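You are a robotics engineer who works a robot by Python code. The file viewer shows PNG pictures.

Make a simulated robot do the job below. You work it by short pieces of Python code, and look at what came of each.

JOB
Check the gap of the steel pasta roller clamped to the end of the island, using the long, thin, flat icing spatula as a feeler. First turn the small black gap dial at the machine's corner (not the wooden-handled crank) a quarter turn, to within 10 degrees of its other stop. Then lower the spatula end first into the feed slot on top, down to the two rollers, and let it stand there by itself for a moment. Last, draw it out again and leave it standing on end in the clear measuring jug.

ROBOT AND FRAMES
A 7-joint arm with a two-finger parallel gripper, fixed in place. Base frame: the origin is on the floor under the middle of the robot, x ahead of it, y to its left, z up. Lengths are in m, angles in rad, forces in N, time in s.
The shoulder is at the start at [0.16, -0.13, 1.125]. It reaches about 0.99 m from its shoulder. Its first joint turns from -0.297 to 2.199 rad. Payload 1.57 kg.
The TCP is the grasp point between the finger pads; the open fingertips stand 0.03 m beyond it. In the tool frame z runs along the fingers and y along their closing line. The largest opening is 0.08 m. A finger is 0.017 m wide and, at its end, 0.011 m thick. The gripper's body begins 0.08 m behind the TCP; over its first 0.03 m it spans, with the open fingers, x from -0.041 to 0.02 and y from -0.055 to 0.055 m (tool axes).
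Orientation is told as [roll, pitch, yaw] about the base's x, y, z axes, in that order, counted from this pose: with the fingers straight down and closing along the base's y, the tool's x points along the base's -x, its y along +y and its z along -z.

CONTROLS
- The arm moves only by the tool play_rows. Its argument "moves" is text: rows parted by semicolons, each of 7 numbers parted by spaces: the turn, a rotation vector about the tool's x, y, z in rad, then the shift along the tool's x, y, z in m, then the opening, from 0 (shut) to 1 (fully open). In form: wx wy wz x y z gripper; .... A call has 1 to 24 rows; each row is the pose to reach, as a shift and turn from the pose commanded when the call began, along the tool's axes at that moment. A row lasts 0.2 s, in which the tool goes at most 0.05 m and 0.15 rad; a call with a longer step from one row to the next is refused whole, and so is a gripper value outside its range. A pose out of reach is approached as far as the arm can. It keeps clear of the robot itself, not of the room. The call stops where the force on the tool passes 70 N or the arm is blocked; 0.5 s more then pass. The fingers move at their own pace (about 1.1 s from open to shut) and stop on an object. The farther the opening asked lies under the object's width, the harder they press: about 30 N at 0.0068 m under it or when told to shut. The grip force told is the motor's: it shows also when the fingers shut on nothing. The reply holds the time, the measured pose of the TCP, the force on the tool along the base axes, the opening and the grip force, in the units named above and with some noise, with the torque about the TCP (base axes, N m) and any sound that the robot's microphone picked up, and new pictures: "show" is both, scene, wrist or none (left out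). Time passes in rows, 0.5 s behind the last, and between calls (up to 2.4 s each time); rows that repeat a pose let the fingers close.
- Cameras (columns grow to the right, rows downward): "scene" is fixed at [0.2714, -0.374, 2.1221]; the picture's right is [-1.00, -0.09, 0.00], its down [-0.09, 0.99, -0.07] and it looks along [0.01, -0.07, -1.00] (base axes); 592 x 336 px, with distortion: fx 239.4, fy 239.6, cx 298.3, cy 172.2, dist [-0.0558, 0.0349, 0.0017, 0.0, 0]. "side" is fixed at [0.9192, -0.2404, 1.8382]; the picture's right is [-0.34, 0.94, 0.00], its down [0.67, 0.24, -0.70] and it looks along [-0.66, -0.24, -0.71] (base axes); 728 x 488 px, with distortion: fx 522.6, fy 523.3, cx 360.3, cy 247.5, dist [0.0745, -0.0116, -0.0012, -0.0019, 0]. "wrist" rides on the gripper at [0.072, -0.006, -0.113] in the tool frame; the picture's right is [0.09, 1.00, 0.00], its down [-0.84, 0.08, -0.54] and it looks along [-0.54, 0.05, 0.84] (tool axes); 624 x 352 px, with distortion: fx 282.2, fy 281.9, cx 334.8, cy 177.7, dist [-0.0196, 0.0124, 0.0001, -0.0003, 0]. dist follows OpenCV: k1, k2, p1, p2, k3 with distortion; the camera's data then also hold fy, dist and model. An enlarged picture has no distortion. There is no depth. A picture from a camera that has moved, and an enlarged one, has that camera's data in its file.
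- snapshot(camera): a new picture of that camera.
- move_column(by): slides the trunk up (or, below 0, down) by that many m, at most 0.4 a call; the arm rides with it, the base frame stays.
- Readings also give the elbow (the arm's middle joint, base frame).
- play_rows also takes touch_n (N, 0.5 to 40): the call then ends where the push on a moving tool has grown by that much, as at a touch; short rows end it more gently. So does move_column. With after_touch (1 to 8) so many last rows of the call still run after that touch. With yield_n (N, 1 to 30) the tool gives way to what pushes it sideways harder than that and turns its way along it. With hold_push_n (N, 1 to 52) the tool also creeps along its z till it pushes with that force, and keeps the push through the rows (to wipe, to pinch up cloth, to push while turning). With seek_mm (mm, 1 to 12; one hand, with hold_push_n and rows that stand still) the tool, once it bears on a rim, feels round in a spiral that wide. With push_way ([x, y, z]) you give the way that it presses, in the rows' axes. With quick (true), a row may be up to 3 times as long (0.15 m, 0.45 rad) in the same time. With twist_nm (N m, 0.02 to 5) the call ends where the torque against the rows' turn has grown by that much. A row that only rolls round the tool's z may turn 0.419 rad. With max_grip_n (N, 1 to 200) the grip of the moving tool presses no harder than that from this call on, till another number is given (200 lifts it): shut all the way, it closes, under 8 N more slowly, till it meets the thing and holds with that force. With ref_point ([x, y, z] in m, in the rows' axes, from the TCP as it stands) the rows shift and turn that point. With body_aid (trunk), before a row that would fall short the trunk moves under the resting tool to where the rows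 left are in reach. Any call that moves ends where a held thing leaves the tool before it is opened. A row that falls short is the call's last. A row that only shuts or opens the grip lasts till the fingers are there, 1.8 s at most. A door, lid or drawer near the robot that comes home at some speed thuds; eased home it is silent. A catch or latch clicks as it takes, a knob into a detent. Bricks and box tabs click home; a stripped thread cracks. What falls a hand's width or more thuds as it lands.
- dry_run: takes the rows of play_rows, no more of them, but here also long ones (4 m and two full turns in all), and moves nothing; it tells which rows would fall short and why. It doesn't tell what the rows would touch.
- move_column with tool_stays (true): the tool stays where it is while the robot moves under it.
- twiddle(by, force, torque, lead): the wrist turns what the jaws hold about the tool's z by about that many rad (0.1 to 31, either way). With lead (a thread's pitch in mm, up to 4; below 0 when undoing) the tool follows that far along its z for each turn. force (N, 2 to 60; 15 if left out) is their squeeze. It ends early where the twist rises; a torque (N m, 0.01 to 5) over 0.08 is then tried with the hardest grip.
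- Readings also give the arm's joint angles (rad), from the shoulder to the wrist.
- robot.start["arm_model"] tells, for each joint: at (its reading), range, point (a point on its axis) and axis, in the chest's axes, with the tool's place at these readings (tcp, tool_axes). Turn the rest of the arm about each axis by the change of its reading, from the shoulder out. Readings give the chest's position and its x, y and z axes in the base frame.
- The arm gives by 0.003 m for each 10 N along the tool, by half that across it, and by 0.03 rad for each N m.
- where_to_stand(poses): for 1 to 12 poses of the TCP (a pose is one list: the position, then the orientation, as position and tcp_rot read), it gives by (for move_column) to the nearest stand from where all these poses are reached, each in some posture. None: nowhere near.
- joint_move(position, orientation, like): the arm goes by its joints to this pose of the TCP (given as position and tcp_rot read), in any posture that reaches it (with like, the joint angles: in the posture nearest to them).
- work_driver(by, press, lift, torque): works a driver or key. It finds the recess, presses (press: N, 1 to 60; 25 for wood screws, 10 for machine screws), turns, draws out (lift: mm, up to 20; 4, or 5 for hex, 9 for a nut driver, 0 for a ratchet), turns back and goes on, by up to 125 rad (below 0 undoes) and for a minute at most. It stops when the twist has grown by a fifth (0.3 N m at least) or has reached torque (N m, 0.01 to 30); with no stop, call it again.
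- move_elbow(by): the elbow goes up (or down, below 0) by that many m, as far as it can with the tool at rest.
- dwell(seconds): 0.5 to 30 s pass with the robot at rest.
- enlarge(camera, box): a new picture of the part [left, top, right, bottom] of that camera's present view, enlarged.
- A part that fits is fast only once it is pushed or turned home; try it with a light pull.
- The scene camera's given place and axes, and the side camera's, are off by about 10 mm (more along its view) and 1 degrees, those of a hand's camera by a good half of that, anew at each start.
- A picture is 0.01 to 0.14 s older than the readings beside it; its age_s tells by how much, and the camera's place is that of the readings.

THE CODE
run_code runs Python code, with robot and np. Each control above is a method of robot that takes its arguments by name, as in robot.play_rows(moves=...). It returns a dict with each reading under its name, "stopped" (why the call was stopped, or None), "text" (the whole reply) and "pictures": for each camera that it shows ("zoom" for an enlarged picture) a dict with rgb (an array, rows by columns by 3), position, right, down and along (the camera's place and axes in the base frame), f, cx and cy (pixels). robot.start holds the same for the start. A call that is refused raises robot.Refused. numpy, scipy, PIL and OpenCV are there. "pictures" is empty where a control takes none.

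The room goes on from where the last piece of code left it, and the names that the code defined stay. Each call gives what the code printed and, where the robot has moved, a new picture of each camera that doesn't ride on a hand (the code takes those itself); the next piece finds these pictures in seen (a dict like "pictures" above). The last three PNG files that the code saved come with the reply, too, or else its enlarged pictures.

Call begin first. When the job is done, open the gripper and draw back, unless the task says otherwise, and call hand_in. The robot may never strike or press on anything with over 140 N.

Request:
begin()

```text
The code runs in /workdir/runs/start0.
time: 0.0
position: [0.5128, -0.0256, 1.2685]
tcp_rot: [0.001, 0.0, 0.001]
ft_force: [-0.9, -0.5, -1.0]
torque: [0.0, 0.01, 0.0]
grip_width: 0.0798
grip_force: 0.2
joint angles: [0.644, -0.115, 0.848, 1.85, 0.087, 1.368, 0.183]
elbow: [0.1606, -0.0937, 1.5279]
trunk travel left (down, up): [-0.7, 0.09]
chest position: [0.1608, -0.0008, 1.124]
chest axes: [[1.0, -0.0002, -0.0003], [0.0002, 1.0, -0.0003], [0.0003, 0.0003, 1.0]]
at 0 s; pictures: scene, side
```

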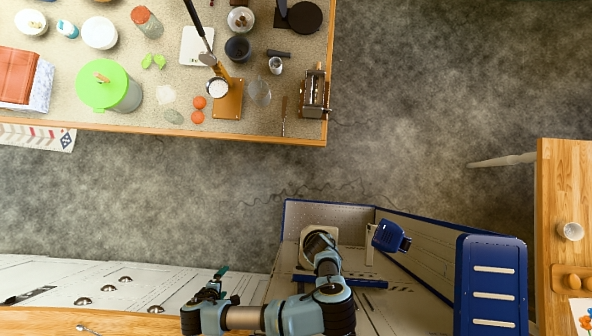

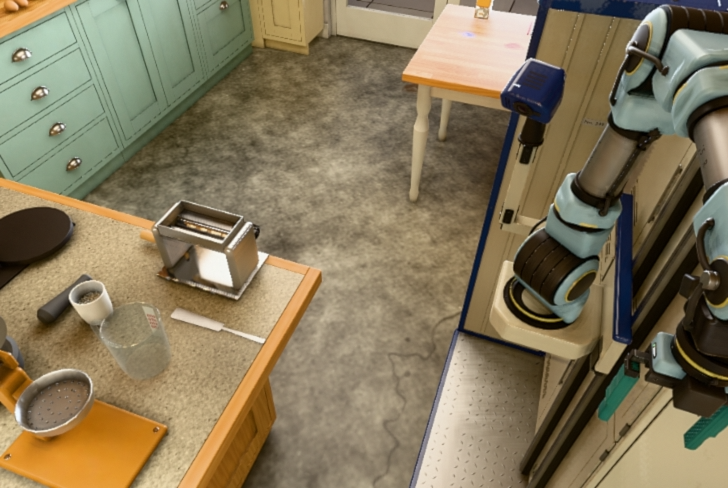

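```python
import json
from PIL import Image
print({k:v for k,v in robot.start.items() if k not in ('pictures','text')})
for k,v in robot.start['pictures'].items():
    print(k,{a:(b.shape if a=='rgb' else b) for a,b in v.items()})
r=robot.enlarge(camera='scene',box=[240,50,350,150])
z1=r['pictures']['zoom'];print({a:(b.shape if a=='rgb' else b) for a,b in z1.items()})
r=robot.enlarge(camera='side',box=[130,180,330,360])
z2=r['pictures']['zoom'];print({a:(b.shape if a=='rgb' else b) for a,b in z2.items()})
r=robot.snapshot(camera='wrist')
print(r['text'])
Image.fromarray(z1['rgb']).save('a.png');Image.fromarray(z2['rgb']).save('b.png');Image.fromarray(r['pictures']['wrist']['rgb']).save('c.png')
print({a:(b.shape if a=='rgb' else b) for a,b in r['pictures']['wrist'].items()})
```

```text
{'stopped': None, 'time': 0.0, 'position': [0.5128, -0.0256, 1.2685], 'tcp_rot': [0.001, 0.0, 0.001], 'ft_force': [-0.9, -0.5, -1.0], 'torque': [0.0, 0.01, 0.0], 'grip_width': 0.0798, 'grip_force': 0.2, 'joint angles': [0.644, -0.115, 0.848, 1.85, 0.087, 1.368, 0.183], 'elbow': [0.1606, -0.0937, 1.5279], 'trunk travel left (down, up)': [-0.7, 0.09], 'chest position': [0.1608, -0.0008, 1.124], 'chest axes': [[1.0, -0.0002, -0.0003], [0.0002, 1.0, -0.0003], [0.0003, 0.0003, 1.0]], 'arm_model': {'at': [0.64385, -0.11519, 0.84806, 1.85022, 0.08796, 1.36886, 0.18326], 'range': [[-0.2618, 2.16421], [-0.31416, 2.70526], [-2.56563, 2.56563], [0.03491, 2.56563], [-2.86234, 2.86234], [-2.00713, 2.00713], [-3.00197, 3.00197]], 'point': [[-0.0003, -0.1303, -0.0996], [-0.0004, -0.1303, 0.0004], [-0.0115, -0.122, 0.1205], [0.0006, -0.0946, 0.4035], [0.1177, -0.0695, 0.4187], [0.3517, -0.0261, 0.37], [0.3517, -0.0261, 0.3]], 'axis': [[0.0003, 0.0003, -1.0], [0.6002, 0.7998, 0.0004], [-0.0922, 0.0687, 0.9934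], [-0.1988, 0.9763, -0.086], [0.9633, 0.1785, -0.2005], [-0.1822, 0.9833, 0.0001], [0.0, 0.0001, -1.0]], 'slides': [False, False, False, False, False, False, False], 'tcp': [0.3517, -0.0261, 0.145], 'tool_axes': [[-1.0, 0.0001, 0.0], [0.0001, 1.0, 0.0001], [0.0, 0.0001, -1.0]]}}
scene {'position': array([ 0.2714, -0.374 ,  2.1221]), 'right': array([-0.9961, -0.0881,  0.    ]), 'down': array([-0.0879,  0.9935, -0.0719]), 'along': array([ 0.0063, -0.0716, -0.9974]), 'f': 239.4, 'cx': 298.3, 'cy': 172.2, 'fy': 239.6, 'dist': array([-0.0558,  0.0349,  0.0017,  0.    ,  0.    ]), 'model': 'radial', 'age_s': 0.025, 'rgb': (336, 592, 3)}
wrist {'position': array([ 0.4408, -0.0324,  1.3798]), 'right': array([-0.0919,  0.9958,  0.0012]), 'down': array([0.8369, 0.0767, 0.542 ]), 'along': array([ 0.5396,  0.0508, -0.8404]), 'f': 282.2, 'cx': 334.8, 'cy': 177.7, 'fy': 281.9, 'dist': array([-0.0196,  0.0124,  0.0001, -0.0003,  0.    ]), 'model': 'radial', 'age_s': 0.023, 'rgb': (352, 624, 3)}
side {'position': array([ 0.9192, -0.2404,  1.8382]), 'right': array([-0.343 ,  0.9393,  0.    ]), 'down': array([ 0.6671,  0.2436, -0.704 ]), 'along': array([-0.6613, -0.2415, -0.7102]), 'f': 522.6, 'cx': 360.3, 'cy': 247.5, 'fy': 523.3, 'dist': array([ 0.0745, -0.0116, -0.0012, -0.0019,  0.    ]), 'model': 'radial', 'age_s': 0.037, 'rgb': (488, 728, 3)}
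{'position': array([ 0.2714, -0.374 ,  2.1221]), 'right': array([-0.9961, -0.0881,  0.    ]), 'down': array([-0.0879,  0.9935, -0.0719]), 'along': array([ 0.0063, -0.0716, -0.9974]), 'f': 785.0, 'cx': 307.0, 'cy': 407.5, 'age_s': 0.025, 'rgb': (335, 592, 3)}
{'position': array([ 0.9192, -0.2404,  1.8382]), 'right': array([-0.343 ,  0.9393,  0.    ]), 'down': array([ 0.6671,  0.2436, -0.704 ]), 'along': array([-0.6613, -0.2415, -0.7102]), 'f': 1415.1, 'cx': 711.5, 'cy': 182.0, 'age_s': 0.037, 'rgb': (485, 728, 3)}
taken
{'position': array([ 0.4408, -0.0324,  1.3798]), 'right': array([-0.0919,  0.9958,  0.0012]), 'down': array([0.8369, 0.0767, 0.542 ]), 'along': array([ 0.5396,  0.0508, -0.8404]), 'f': 282.2, 'cx': 334.8, 'cy': 177.7, 'fy': 281.9, 'dist': array([-0.0196,  0.0124,  0.0001, -0.0003,  0.    ]), 'model': 'radial', 'age_s': 0.023, 'rgb': (352, 624, 3)}
at 0 s; pictures: a.png, b.png, c.png
```

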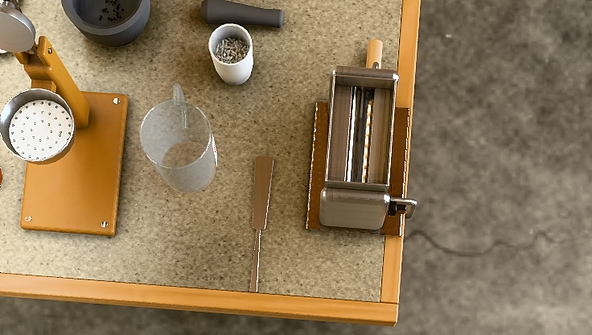

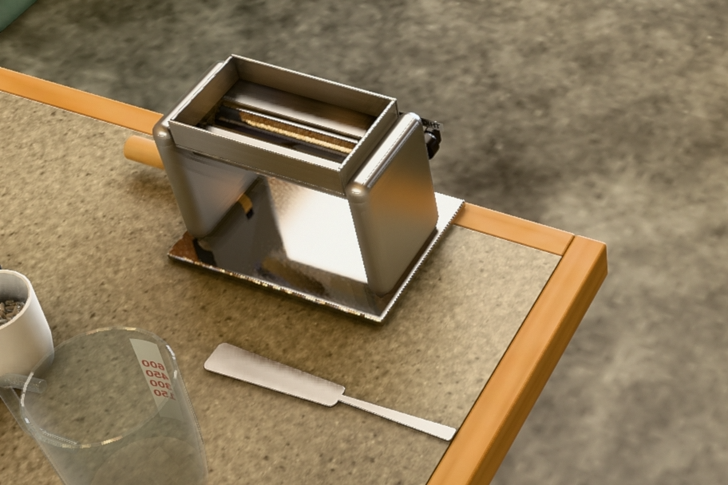

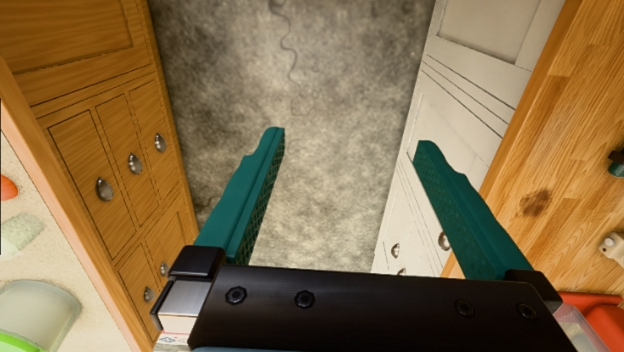

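```python
import cv2
from scipy.spatial.transform import Rotation as Rot
np.set_printoptions(precision=4,suppress=True)
def ray(c,u,v):
    fy=c.get('fy',c['f'])
    if 'dist' in c:
        K=np.array([[c['f'],0,c['cx']],[0,fy,c['cy']],[0,0,1.]])
        x,y=cv2.undistortPoints(np.array([[[u,v]]],float),K,np.array(c['dist'],float))[0,0]
    else: x,y=(u-c['cx'])/c['f'],(v-c['cy'])/fy
    d=x*np.array(c['right'])+y*np.array(c['down'])+np.array(c['along'])
    return np.array(c['position']),d/np.linalg.norm(d)
def onz(c,u,v,z):
    o,d=ray(c,u,v);return o+d*(z-o[2])/d[2]
def proj(c,p):
    q=np.array(p,float)-c['position'];X=np.array([q@c['right'],q@c['down'],q@c['along']])
    fy=c.get('fy',c['f'])
    K=np.array([[c['f'],0,c['cx']],[0,fy,c['cy']],[0,0,1.]])
    return cv2.projectPoints(X[None],np.zeros(3),np.zeros(3),K,np.array(c.get('dist',[0]*5),float))[0][0,0]
def tri(*obs):
    A=np.zeros((3,3));b=np.zeros(3);L=[]
    for c,u,v in obs:
        o,d=ray(c,u,v);M=np.eye(3)-np.outer(d,d);A+=M;b+=M@o;L.append((M,o))
    p=np.linalg.solve(A,b)
    return p,[round(float(np.linalg.norm(M@(p-o))),4) for M,o in L]
def sv(c,n,s=1):
    im=Image.fromarray(c['rgb'])
    if s!=1: im=im.resize((int(im.width*s),int(im.height*s)),Image.LANCZOS)
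    im.save(n)
def enl(cam,box): return robot.enlarge(camera=cam,box=box)['pictures']['zoom']
print('spat handle end',tri((z1,254,292),(z2,452,434)))
print('spat neck',tri((z1,258,229),(z2,340,397)))
print('spat tip',tri((z1,265,156),(z2,212,356)))
print('hopper corners',tri((z1,334,67),(z2,168,124)),tri((z1,399,71),(z2,233,55)),tri((z1,390,190),(z2,397,100)),tri((z1,325,186),(z2,340,174)))
print('island corner',tri((z1,397,323),(z2,606,244)))
print('dial',tri((z1,410,207),(z2,432,135)))
z3=enl('scene',[285,60,345,125]);z4=enl('side',[215,200,285,270]);z5=enl('scene',[180,0,350,150])
sv(z3,'a.png',2);sv(z4,'b.png',1.5);sv(z5,'c.png',2)
```

```text
spat handle end (array([ 0.3813, -0.6446,  0.9043]), [0.0095, 0.0095])
spat neck (array([ 0.3839, -0.7434,  0.91  ]), [0.0088, 0.0088])
spat tip (array([ 0.3843, -0.8623,  0.9106]), [0.0094, 0.0094])
hopper corners (array([ 0.2841, -0.9334,  1.0613]), [0.0042, 0.0042]) (array([ 0.1925, -0.9345,  1.0612]), [0.003, 0.003]) (array([ 0.1932, -0.7704,  1.0597]), [0.0092, 0.0092]) (array([ 0.284 , -0.7691,  1.0592]), [0.0101, 0.0101])
island corner (array([ 0.1519, -0.6134,  0.9021]), [0.007, 0.007])
dial (array([ 0.1554, -0.7719,  0.9868]), [0.0073, 0.0073])
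at 0 s; pictures: a.png, b.png, c.png
```

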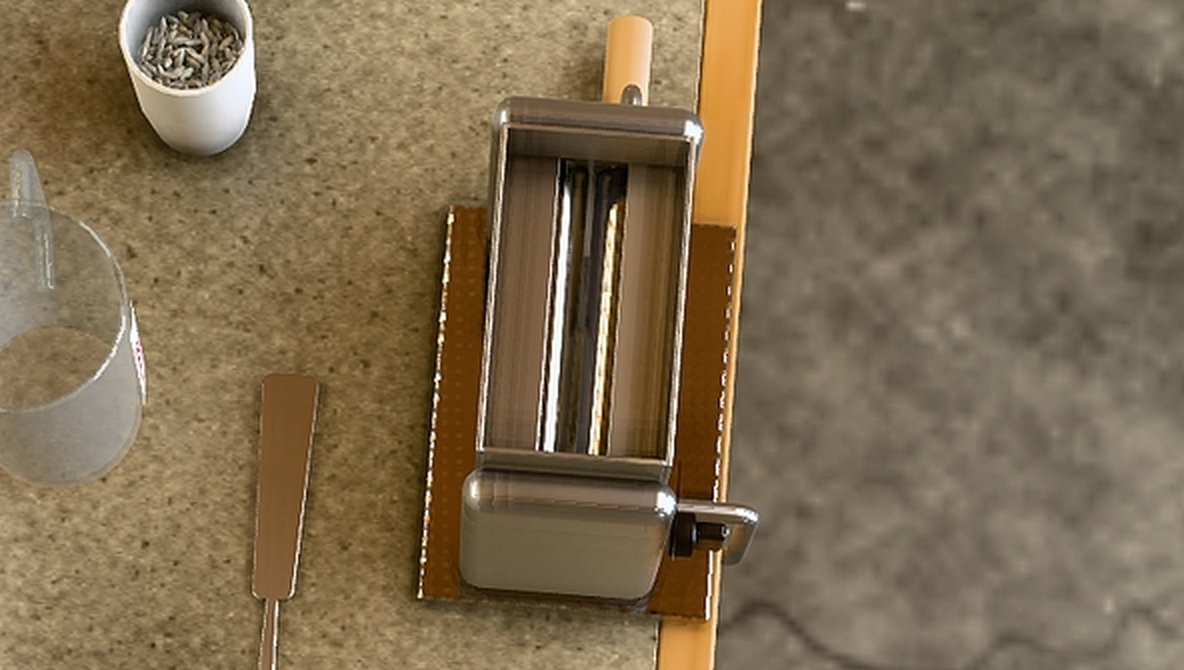

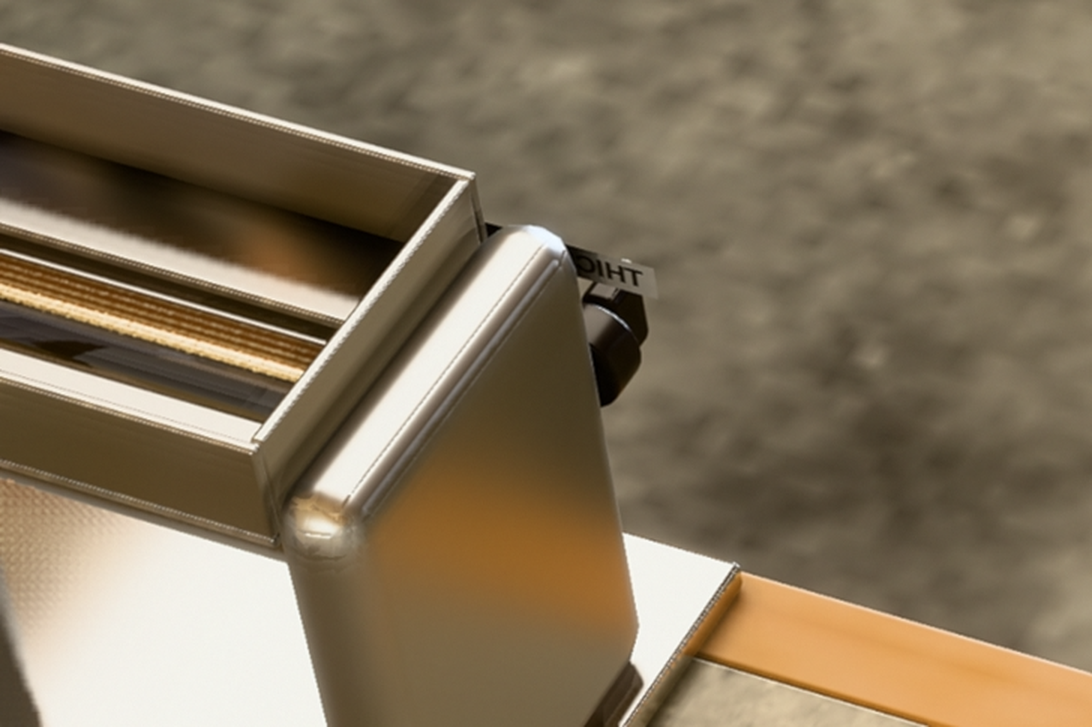

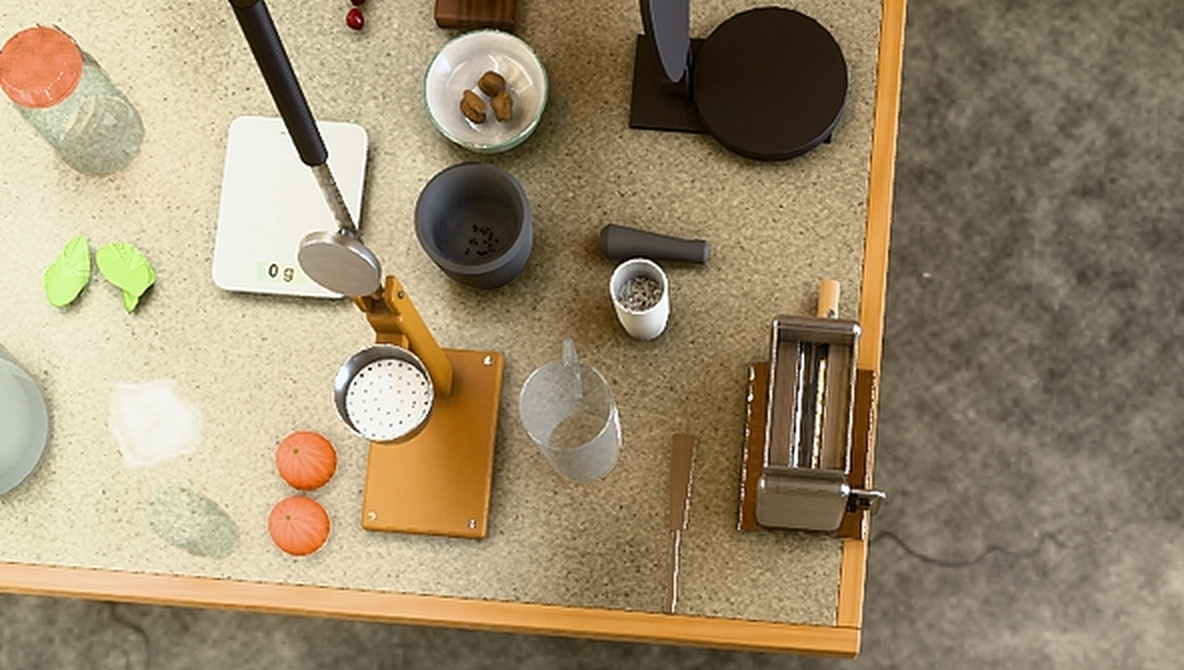

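```python
R0=np.diag([-1.,1,-1])
def rpy2R(r): return Rot.from_euler('xyz',r).as_matrix()@R0
def R2rpy(R): return Rot.from_matrix(R@R0.T).as_euler('xyz')
def mkR(z,x):
    z=np.array(z,float);z/=np.linalg.norm(z);x=np.array(x,float);x-=z*(x@z);x/=np.linalg.norm(x)
    return np.column_stack([x,np.cross(z,x),z])
AM=robot.start['arm_model']
def fk(q,chest=(0.1608,-0.0008,1.124)):
    Rm=np.eye(3);t=np.zeros(3);pts=[]
    for i in range(7):
        p=np.array(AM['point'][i]);a=np.array(AM['axis'][i]);pts.append(Rm@p+t+chest)
        Ri=Rot.from_rotvec(a/np.linalg.norm(a)*(q[i]-AM['at'][i])).as_matrix()
        t=Rm@(p-Ri@p)+t;Rm=Rm@Ri
    return Rm@np.array(AM['tcp'])+t+chest,Rm@np.array(AM['tool_axes']).T,np.array(pts)
from scipy.optimize import least_squares
LO=np.array(AM['range'])[:,0];HI=np.array(AM['range'])[:,1]
def ik(p,R,q0,chest=(0.1608,-0.0008,1.124),w=0.01):
    def f(q):
        a,B,_=fk(q,chest)
        return np.r_[(a-p)*10,Rot.from_matrix(B@R.T).as_rotvec()*3,w*(q-q0)]
    s=least_squares(f,np.clip(q0,LO+1e-3,HI-1e-3),bounds=(LO,HI))
    return s.x,np.linalg.norm(s.fun[:6])
S={'p':np.array(robot.start['position']),'R':rpy2R([0,0,0]),'g':1.0,'last':robot.start}
def rep(r):
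    S['last']=r
    print('t',r['time'],'pos',r['position'],'rpy',r['tcp_rot'],'F',r['ft_force'],'T',r['torque'],'w',r['grip_width'],'gf',r['grip_force'],'stop',r['stopped'])
    print('  q',r['joint angles'],'elb',r['elbow'],'chest',r['chest position'])
    ex={k:v for k,v in r.items() if k not in ('time','position','tcp_rot','ft_force','torque','grip_width','grip_force','stopped','joint angles','elbow','chest position','chest axes','text','pictures','trunk travel left (down, up)')}
    if ex: print('  ',ex)
def sync():
    r=S['last'];S['p']=np.array(r['position']);S['R']=rpy2R(r['tcp_rot'])
def rows_to(p,R,g,step=0.03,rstep=0.1):
    dp=S['R'].T@(np.array(p)-S['p']);w=Rot.from_matrix(S['R'].T@R).as_rotvec()
    n=max(1,int(np.ceil(max(np.linalg.norm(dp)/step,np.linalg.norm(w)/rstep))))
    return [list(w*k/n)+list(dp*k/n)+[g] for k in range(1,n+1)]
def txt(rows): return '; '.join(' '.join('%.5f'%v for v in r) for r in rows)
def dry(p,R=None):
    R=S['R'] if R is None else R
    rows=rows_to(p,R,S['g'],0.05,0.15)
    if len(rows)>24: rows=rows_to(p,R,S['g'],0.15,0.4)
    print(robot.dry_run(moves=txt(rows))['text'])
def go(p=None,R=None,g=None,step=0.03,rstep=0.1,hold=0,quiet=False,**kw):
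    p=S['p'].copy() if p is None else np.array(p,float);R=S['R'] if R is None else R
    g=S['g'] if g is None else g
    while True:
        rows=rows_to(p,R,g,step,rstep);rows+= [rows[-1]]*hold
        done=len(rows)<=24;rows=rows[:24]
        r=robot.play_rows(moves=txt(rows),**kw);S['last']=r;S['g']=g
        l=np.array(rows[-1]);S['p']=S['p']+S['R']@l[3:6];S['R']=S['R']@Rot.from_rotvec(l[:3]).as_matrix()
        if r['stopped']:
            sync();rep(r);return r
        e=np.linalg.norm(np.array(r['position'])-S['p'])
        if e>0.008:
            print('OFF',e,r['text']);sync();return r
        if done: break
    if not quiet: rep(r)
    return r
def wr(): return robot.snapshot(camera='wrist')['pictures']['wrist']
q0=np.array(robot.start['joint angles'])
cands={'top cam -x':([0.2,-0.75,1.25],mkR([0,0,-1],[-1,0,0])),
'top cam +y':([0.25,-0.75,1.25],mkR([0,0,-1],[0,1,0])),
'top cam -y':([0.25,-0.75,1.25],mkR([0,0,-1],[0,-1,0])),
'dial cam up':([0.155,-0.77,0.99],mkR([1,0,0],[0,0,1])),
'dial cam +y':([0.155,-0.77,0.99],mkR([1,0,0],[0,1,0])),
'dial cam -y':([0.155,-0.77,0.99],mkR([1,0,0],[0,-1,0])),
'dial cam dn':([0.155,-0.77,0.99],mkR([1,0,0],[0,0,-1]))}
rng=np.random.default_rng(0)
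for k,(p,R) in cands.items():
    print(k,robot.where_to_stand(poses=[list(p)+list(R2rpy(R))])['text'])
    out=[]
    for i in range(10):
        q,e=ik(np.array(p),R,q0 if i==0 else rng.uniform(LO,HI),w=0.003)
        if e<0.01: print('   ',q.round(2),fk(q)[2][3].round(2))
```

```text
top cam -x by: 0.0
    [ 1.74  0.65  0.49  0.95 -0.29  1.61 -1.35] [ 0.13 -0.4   1.42]
    [ 1.    1.1  -1.79  0.95  1.29  2.01 -2.07] [ 0.32 -0.45  1.31]
    [ 1.28  0.65 -0.48  0.95 -2.86 -1.61  1.48] [ 0.22 -0.39  1.43]
    [ 2.01  1.08  1.74  0.95 -1.24  1.98 -0.96] [ 0.04 -0.47  1.32]
    [ 2.    0.88  1.31  0.95 -0.86  1.78 -1.07] [ 0.06 -0.43  1.37]
    [ 1.47  0.61 -0.07  0.95  0.04  1.58 -1.53] [ 0.18 -0.39  1.43]
    [ 0.99  1.01 -1.61  0.95 -2.02 -1.91  1.11] [ 0.31 -0.44  1.34]
top cam +y by: 0.0
    [ 1.54  0.64  0.23  0.91 -0.14  1.6   0.22] [ 0.18 -0.4   1.42]
    [ 1.74  0.7   0.71  0.91  2.7  -1.65 -2.77] [ 0.14 -0.41  1.41]
    [ 0.94  1.1  -1.78  0.91 -1.85 -2.01  2.75] [ 0.34 -0.44  1.31]
    [ 1.63  0.66  0.44  0.91 -0.26  1.62  0.28] [ 0.16 -0.41  1.42]
    [ 1.91  1.1   1.78  0.91 -1.29  2.01  0.68] [ 0.08 -0.48  1.31]
    [ 0.94  0.95 -1.44  0.91  0.99  1.85 -0.32] [ 0.32 -0.42  1.36]
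    [ 1.92  1.03  1.62  0.91  1.99 -1.93 -2.49] [ 0.08 -0.47  1.33]
    [ 1.09  0.72 -0.76  0.91  0.47  1.66 -0.1 ] [ 0.27 -0.4   1.41]
top cam -y by: 0.0
    [ 1.77  0.72  0.78  0.91 -0.48  1.66 -2.75] [ 0.13 -0.42  1.41]
    [ 0.97  0.84 -1.19  0.91  0.78  1.76  2.9 ] [ 0.31 -0.41  1.38]
    [ 1.42  0.63 -0.01  0.91  0.01  1.6  -3.  ] [ 0.2  -0.4   1.43]
    [ 1.92  0.94  1.43  0.91 -0.98  1.85 -2.54] [ 0.08 -0.45  1.36]
    [ 1.91  1.1   1.78  0.91  1.85 -2.01  0.68] [ 0.08 -0.48  1.31]
    [ 1.91  1.1   1.78  0.91  1.85 -2.01  0.68] [ 0.08 -0.48  1.31]
    [ 1.05  0.74 -0.88  0.91  0.55  1.68  3.  ] [ 0.28 -0.4   1.4 ]
    [ 1.92  0.93  1.4   0.91  2.19 -1.83  0.59] [ 0.09 -0.45  1.36]
    [ 1.92  1.    1.56  0.91 -1.1   1.9  -2.5 ] [ 0.08 -0.46  1.34]
solution.py:74: UserWarning: Gimbal lock detected. Setting third angle to zero since it is not possible to uniquely determine all angles.
dial cam up by: -0.1
    [ 2.16  1.32  0.52  1.08 -2.23 -1.57 -2.25] [-0.05 -0.47  1.19]
    [ 2.16  1.32  0.52  1.08 -2.23 -1.57 -2.25] [-0.05 -0.47  1.19]
    [2.16 1.32 0.52 1.08 0.91 1.57 0.89] [-0.05 -0.47  1.19]
    [2.16 1.32 0.52 1.08 0.91 1.57 0.89] [-0.05 -0.47  1.19]
dial cam +y by: -0.1
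    [ 2.16  1.32  0.52  1.08  0.91  1.57 -0.68] [-0.05 -0.47  1.19]
    [ 1.77  1.28 -0.31  1.08 -1.57 -1.98  2.32] [ 0.07 -0.52  1.2 ]
    [ 2.16  1.32  0.52  1.08  0.91  1.57 -0.68] [-0.05 -0.47  1.19]
dial cam -y by: -0.1
    [ 2.    1.27  0.18  1.08 -1.95 -1.73 -0.77] [ 0.   -0.49  1.21]
    [ 2.16  1.32  0.52  1.08 -2.23 -1.57 -0.68] [-0.05 -0.47  1.19]
    [ 2.16  1.32  0.52  1.08 -2.23 -1.57 -0.68] [-0.05 -0.47  1.19]
    [ 1.89  1.26 -0.05  1.08  1.36  1.84  2.34] [ 0.03 -0.51  1.21]
    [ 1.74  1.29 -0.36  1.08 -1.53 -2.01 -0.82] [ 0.08 -0.52  1.2 ]
dial cam dn by: -0.1
    [ 2.16  1.32  0.52  1.08  0.91  1.57 -2.25] [-0.05 -0.47  1.19]
    [ 2.16  1.32  0.52  1.08  0.91  1.57 -2.25] [-0.05 -0.47  1.19]
    [ 2.08  1.29  0.34  1.08 -2.08 -1.65  0.84] [-0.02 -0.48  1.2 ]
at 0 s; pictures: scene, side
```

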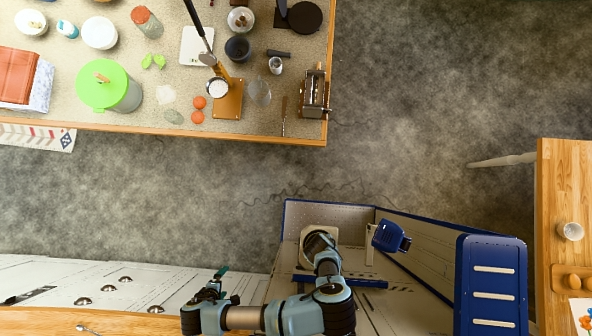

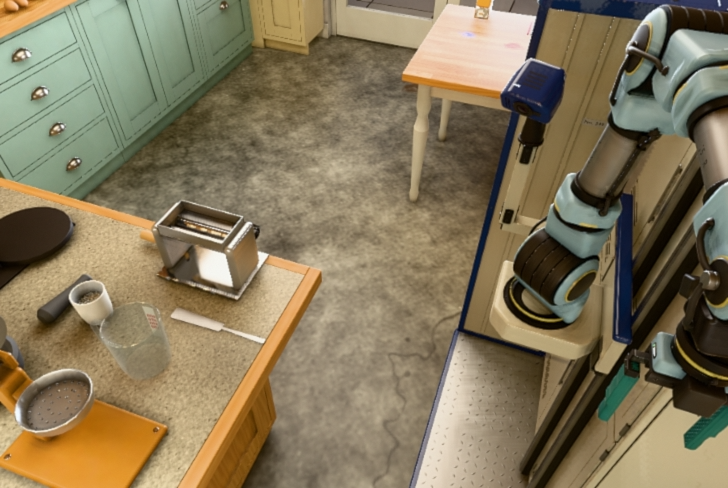

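```python
import warnings;warnings.filterwarnings('ignore')
Rdn=mkR([0,0,-1],[0,1,0])
dry([0.30,-0.70,1.24],Rdn)
go([0.45,-0.42,1.27],rpy2R([0,0,-0.8]),step=0.04)
go([0.30,-0.72,1.22],Rdn,step=0.04)
w1=wr();sv(w1,'a.png',2)
```

```text
every row is in reach
t 2.5 pos [0.4497, -0.4219, 1.272] rpy [0.003, 0.0, -0.798] F [0.5, 0.4, 0.4] T [-0.01, -0.03, -0.01] w 0.0798 gf 0.0 stop None
  q [1.023, 0.033, 0.241, 1.73, -0.005, 1.379, 0.017] elb [0.1956, -0.1704, 1.5261] chest [0.1607, -0.0011, 1.1239]
   {"joints allow a turn about the tool's z of": [2.967, -2.967]}
t 4.8 pos [0.2996, -0.7215, 1.2178] rpy [-0.002, 0.0, -1.574] F [-0.1, 0.4, 0.6] T [0.01, -0.01, 0.0] w 0.0798 gf 0.0 stop None
  q [1.333, 0.564, -0.01, 1.121, 0.005, 1.459, 0.23] elb [0.2184, -0.3749, 1.446] chest [0.16, -0.0008, 1.1253]
   {"joints allow a turn about the tool's z of": [2.967, -3.491]}
at 5 s; pictures: scene, side, a.png
```

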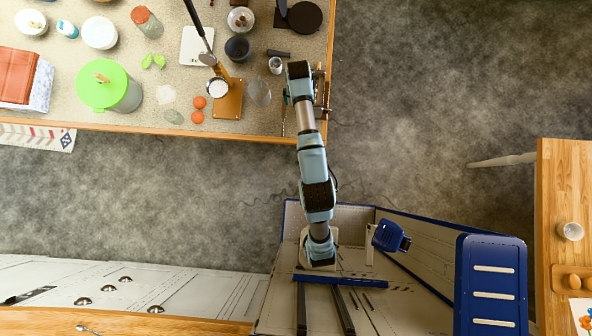

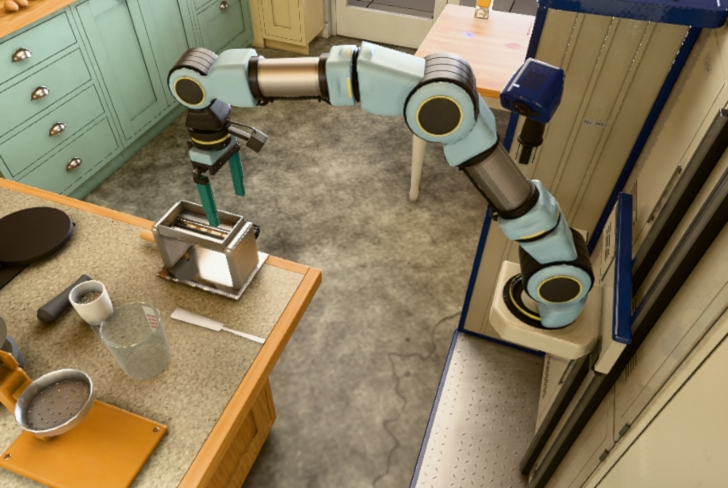

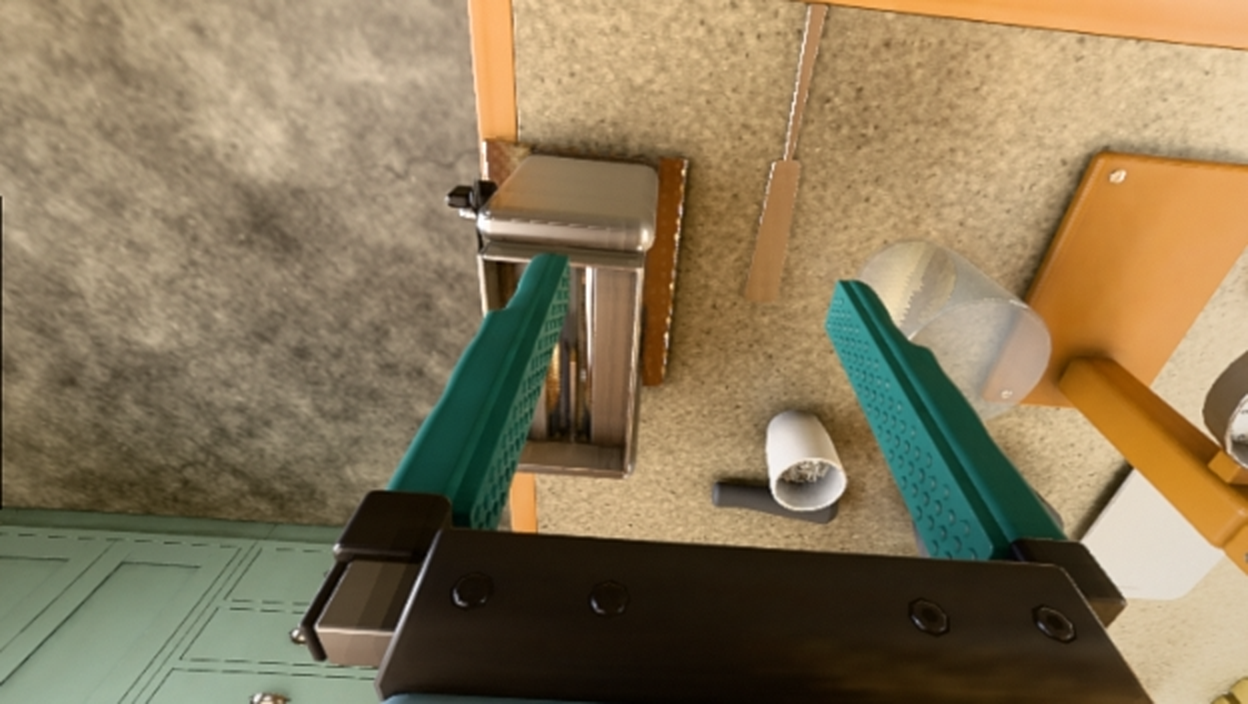

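```python
CAM=np.array([0.072,-0.006,-0.113])
w1z=enl('wrist',[340,0,440,160])
go([0.385,-0.68,1.12],Rdn)
w2=wr();sv(w2,'a.png',2)
go([0.30,-0.72,1.22],Rdn,quiet=True)
Rv=mkR([0.5,0,-0.866],[1,0,0])
pc=np.array([0.238,-0.83,1.30])
print(pc-Rv@CAM)
dry(pc-Rv@CAM,Rv)
```

```text
t 6.9 pos [0.3848, -0.6799, 1.1211] rpy [-0.004, -0.002, -1.571] F [-0.4, -0.6, -0.5] T [0.02, 0.01, 0.01] w 0.0798 gf 0.0 stop None
  q [1.183, 0.562, 0.0, 1.393, -0.002, 1.183, 0.391] elb [0.2541, -0.3578, 1.4457] chest [0.1601, -0.0008, 1.1253]
   {"joints allow a turn about the tool's z of": [3.316, -4.014]}
[ 0.2321 -0.836   1.1661]
every row is in reach
at 8 s; pictures: scene, side, a.png
```

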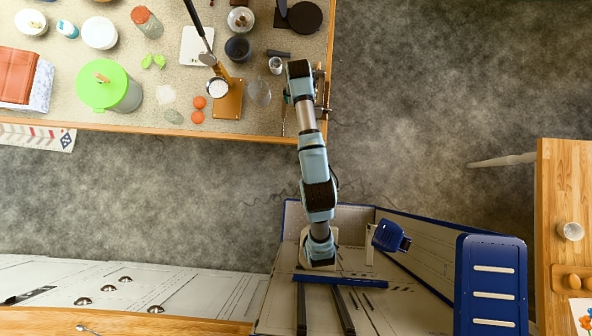

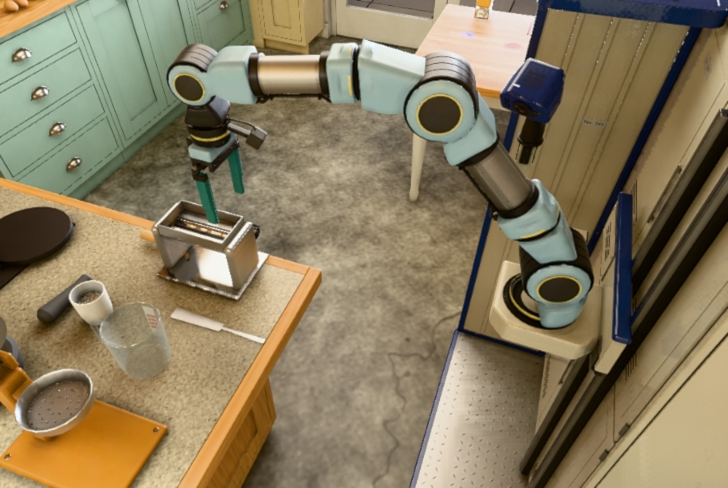

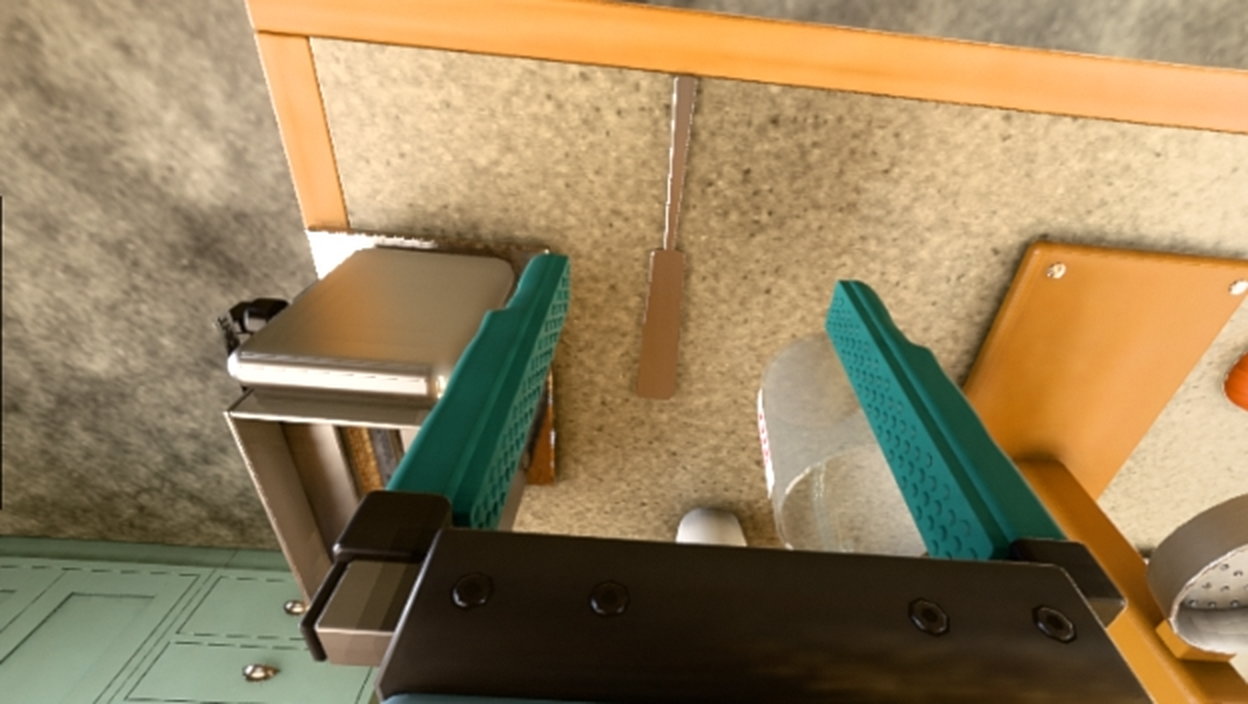

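```python
Rv=mkR([0.3,0,-0.954],[1,0,0])
pc=np.array([0.238,-0.84,1.27])
go(pc-Rv@CAM,Rv)
w3=wr();sv(w3,'a.png',2)
u,v=proj(w3,[0.238,-0.85,1.03]);print(u,v)
w3z=enl('wrist',[int(u-130),max(0,int(v-75)),int(u+130),int(v+75)]);sv(w3z,'b.png',2)
```

```text
t 12.3 pos [0.2015, -0.8461, 1.1413] rpy [-0.003, 0.306, 3.138] F [0.6, 0.6, -0.4] T [0.02, -0.02, -0.02] w 0.0798 gf 0.0 stop None
  q [1.566, 1.005, -0.161, 0.543, 0.442, 1.623, 1.51] elb [0.1572, -0.4911, 1.3105] chest [0.1599, -0.0011, 1.1254]
   {"joints allow a turn about the tool's z of": [1.571, -4.712]}
336.5864265554529 98.46975612654016
at 12 s; pictures: scene, side, a.png, b.png
```

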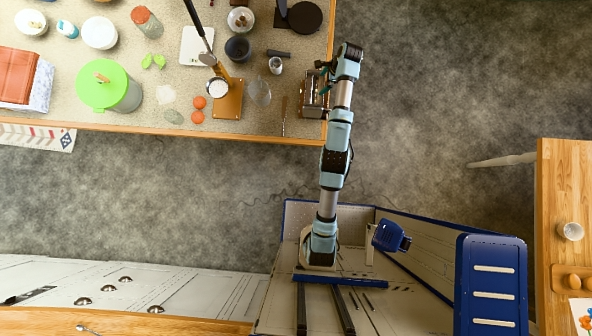

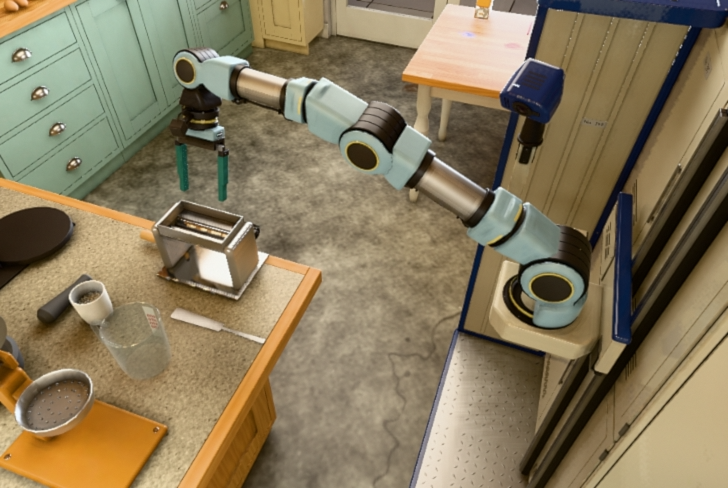

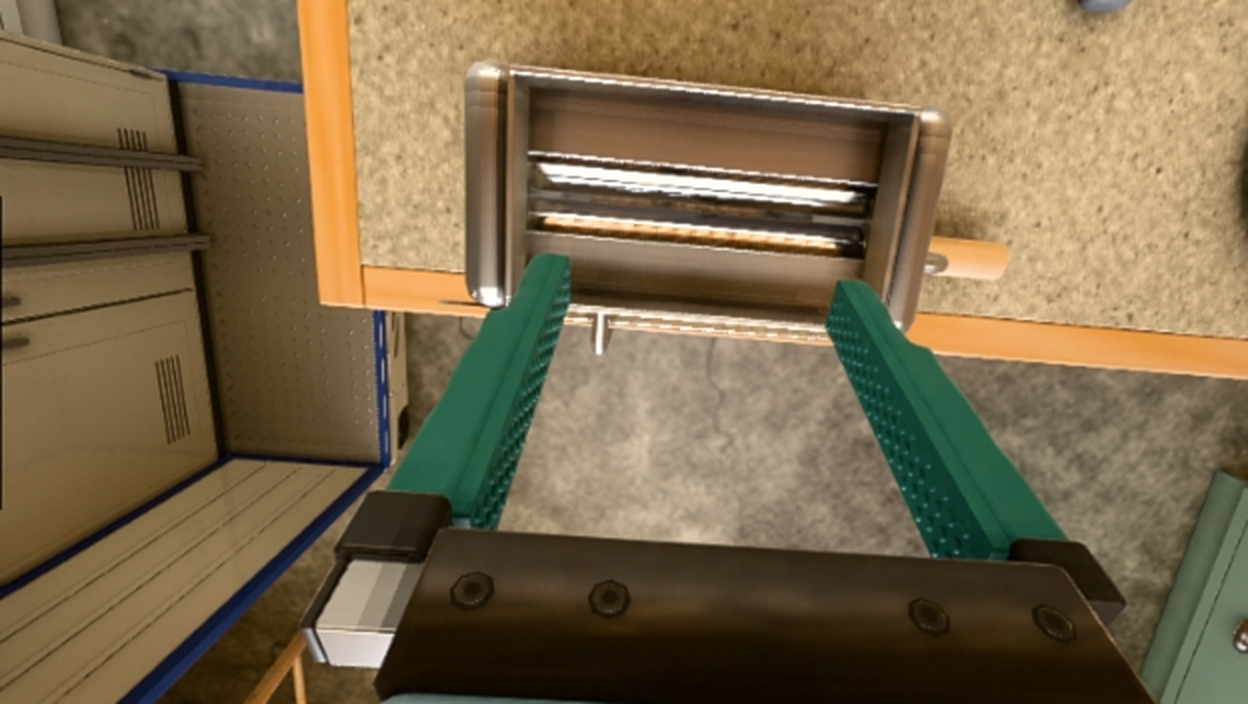

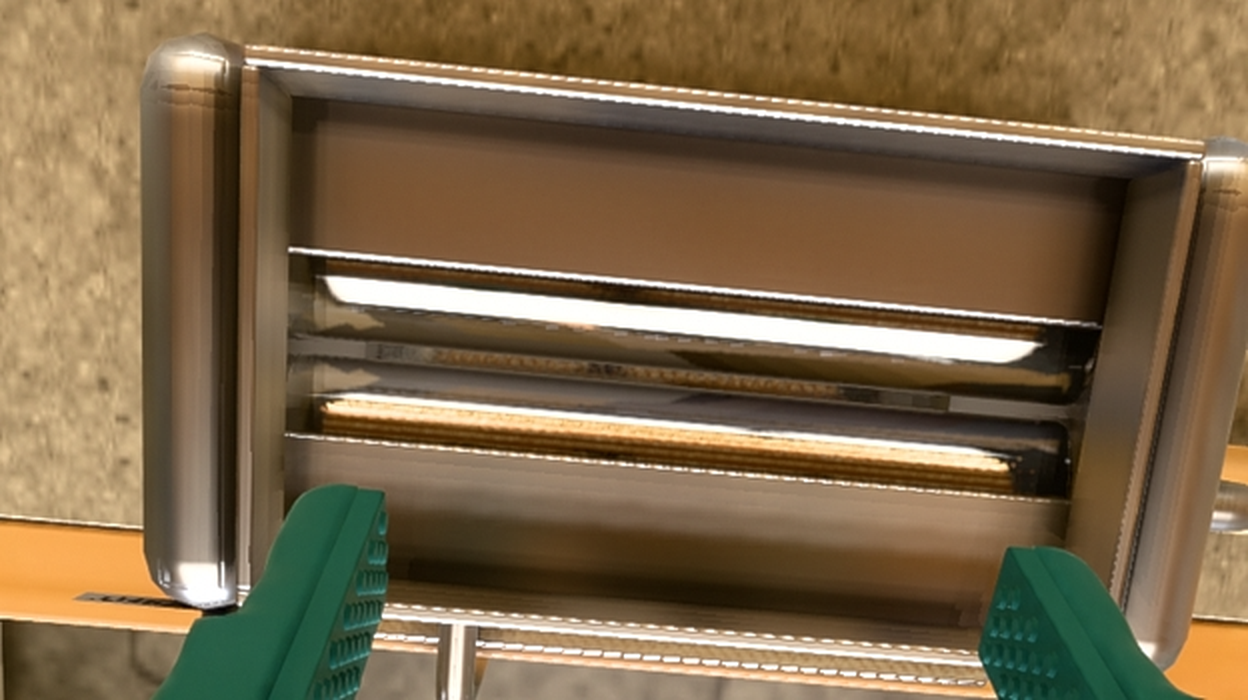

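```python
Rd=mkR([1,0,0],[0,0,1])
R45=mkR([0.8,0,-0.6],[0,0,1])
dry([0.09,-0.77,1.12],R45)
go([0.09,-0.77,1.12],R45)
w4=wr();sv(w4,'a.png',2)
dry([0.08,-0.77,1.0],Rd)
```

```text
every row is in reach
t 14.8 pos [0.0882, -0.7695, 1.122] rpy [-0.005, 0.928, 3.136] F [0.6, 0.5, 0.2] T [0.0, -0.01, 0.0] w 0.0798 gf 0.2 stop None
  q [1.976, 0.899, 0.065, 1.028, 0.799, 1.618, 1.086] elb [0.0267, -0.4428, 1.3423] chest [0.1597, -0.001, 1.1254]
   {"joints allow a turn about the tool's z of": [1.92, -4.189]}
every row is in reach
at 15 s; pictures: scene, side, a.png
```

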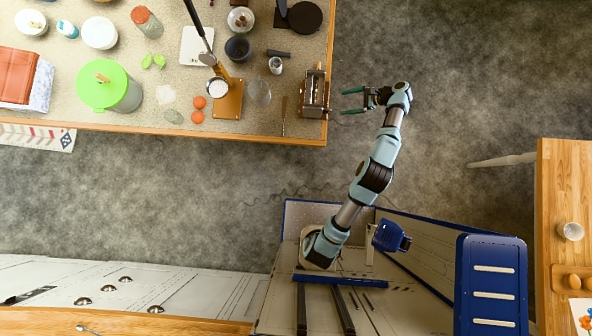

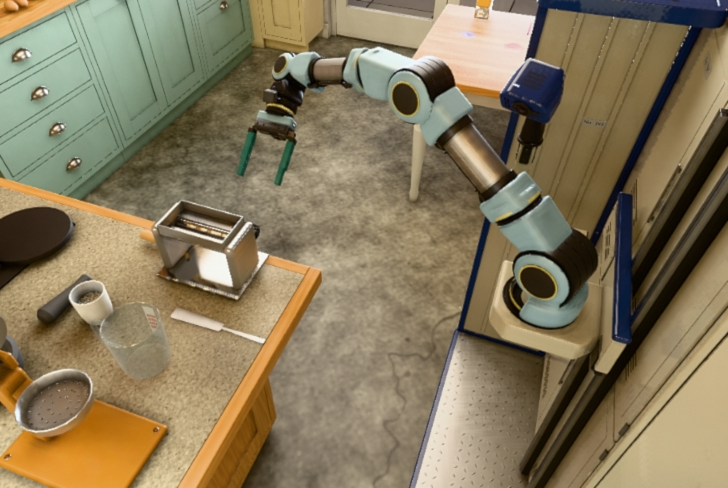

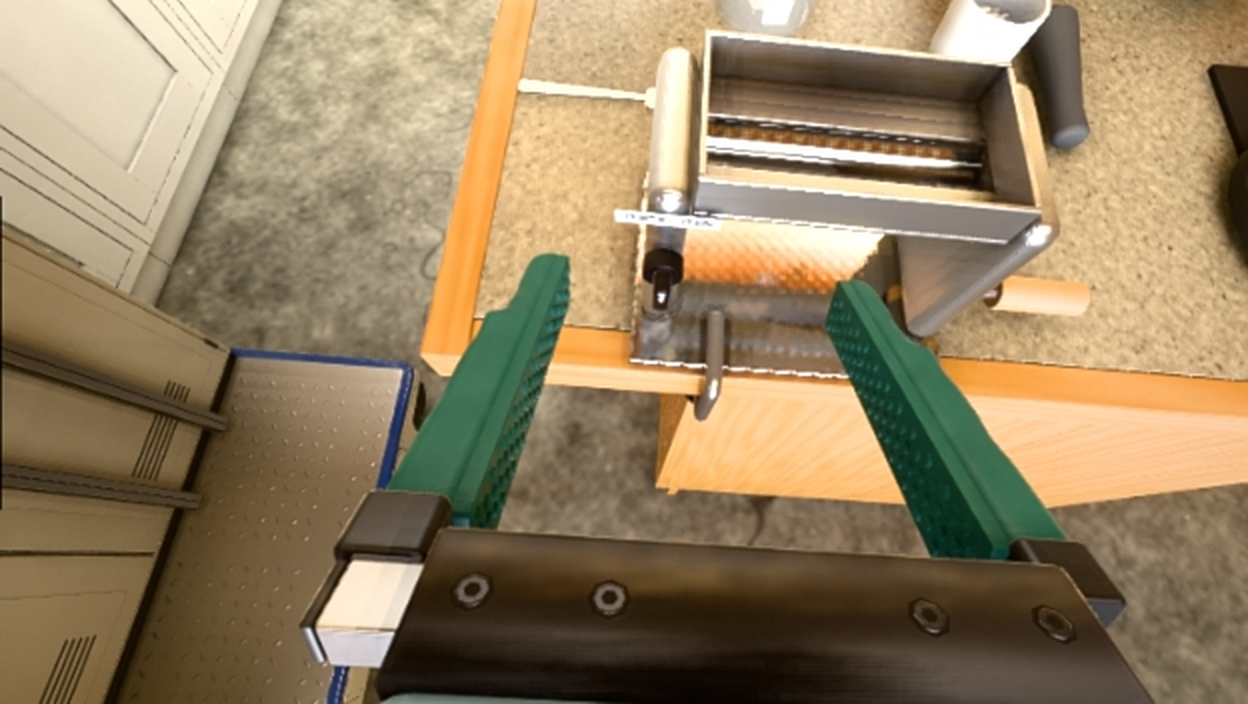

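```python
w4z=enl('wrist',[290,90,380,170]);sv(w4z,'a.png',2)
go([0.08,-0.76,1.0],Rd)
w5=wr();sv(w5,'b.png',2)
u,v=proj(w5,[0.17,-0.757,1.015]);print(u,v)
w5z=enl('wrist',[int(u-70),max(0,int(v-45)),int(u+70),int(v+45)]);sv(w5z,'c.png',2)
```

```text
t 16.6 pos [0.0796, -0.7597, 1.0018] rpy [1.08, 1.571, -2.057] F [-0.2, 0.0, 0.0] T [0.0, -0.01, -0.02] w 0.0798 gf 0.0 stop None
  q [2.086, 1.299, 0.147, 0.962, 1.154, 1.85, 0.857] elb [-0.0294, -0.4779, 1.1965] chest [0.1602, -0.0007, 1.126]
   {"joints allow a turn about the tool's z of": [2.094, -3.84]}
331.11245193231133 92.63677799775095
at 17 s; pictures: scene, side, a.png, b.png, c.png
```

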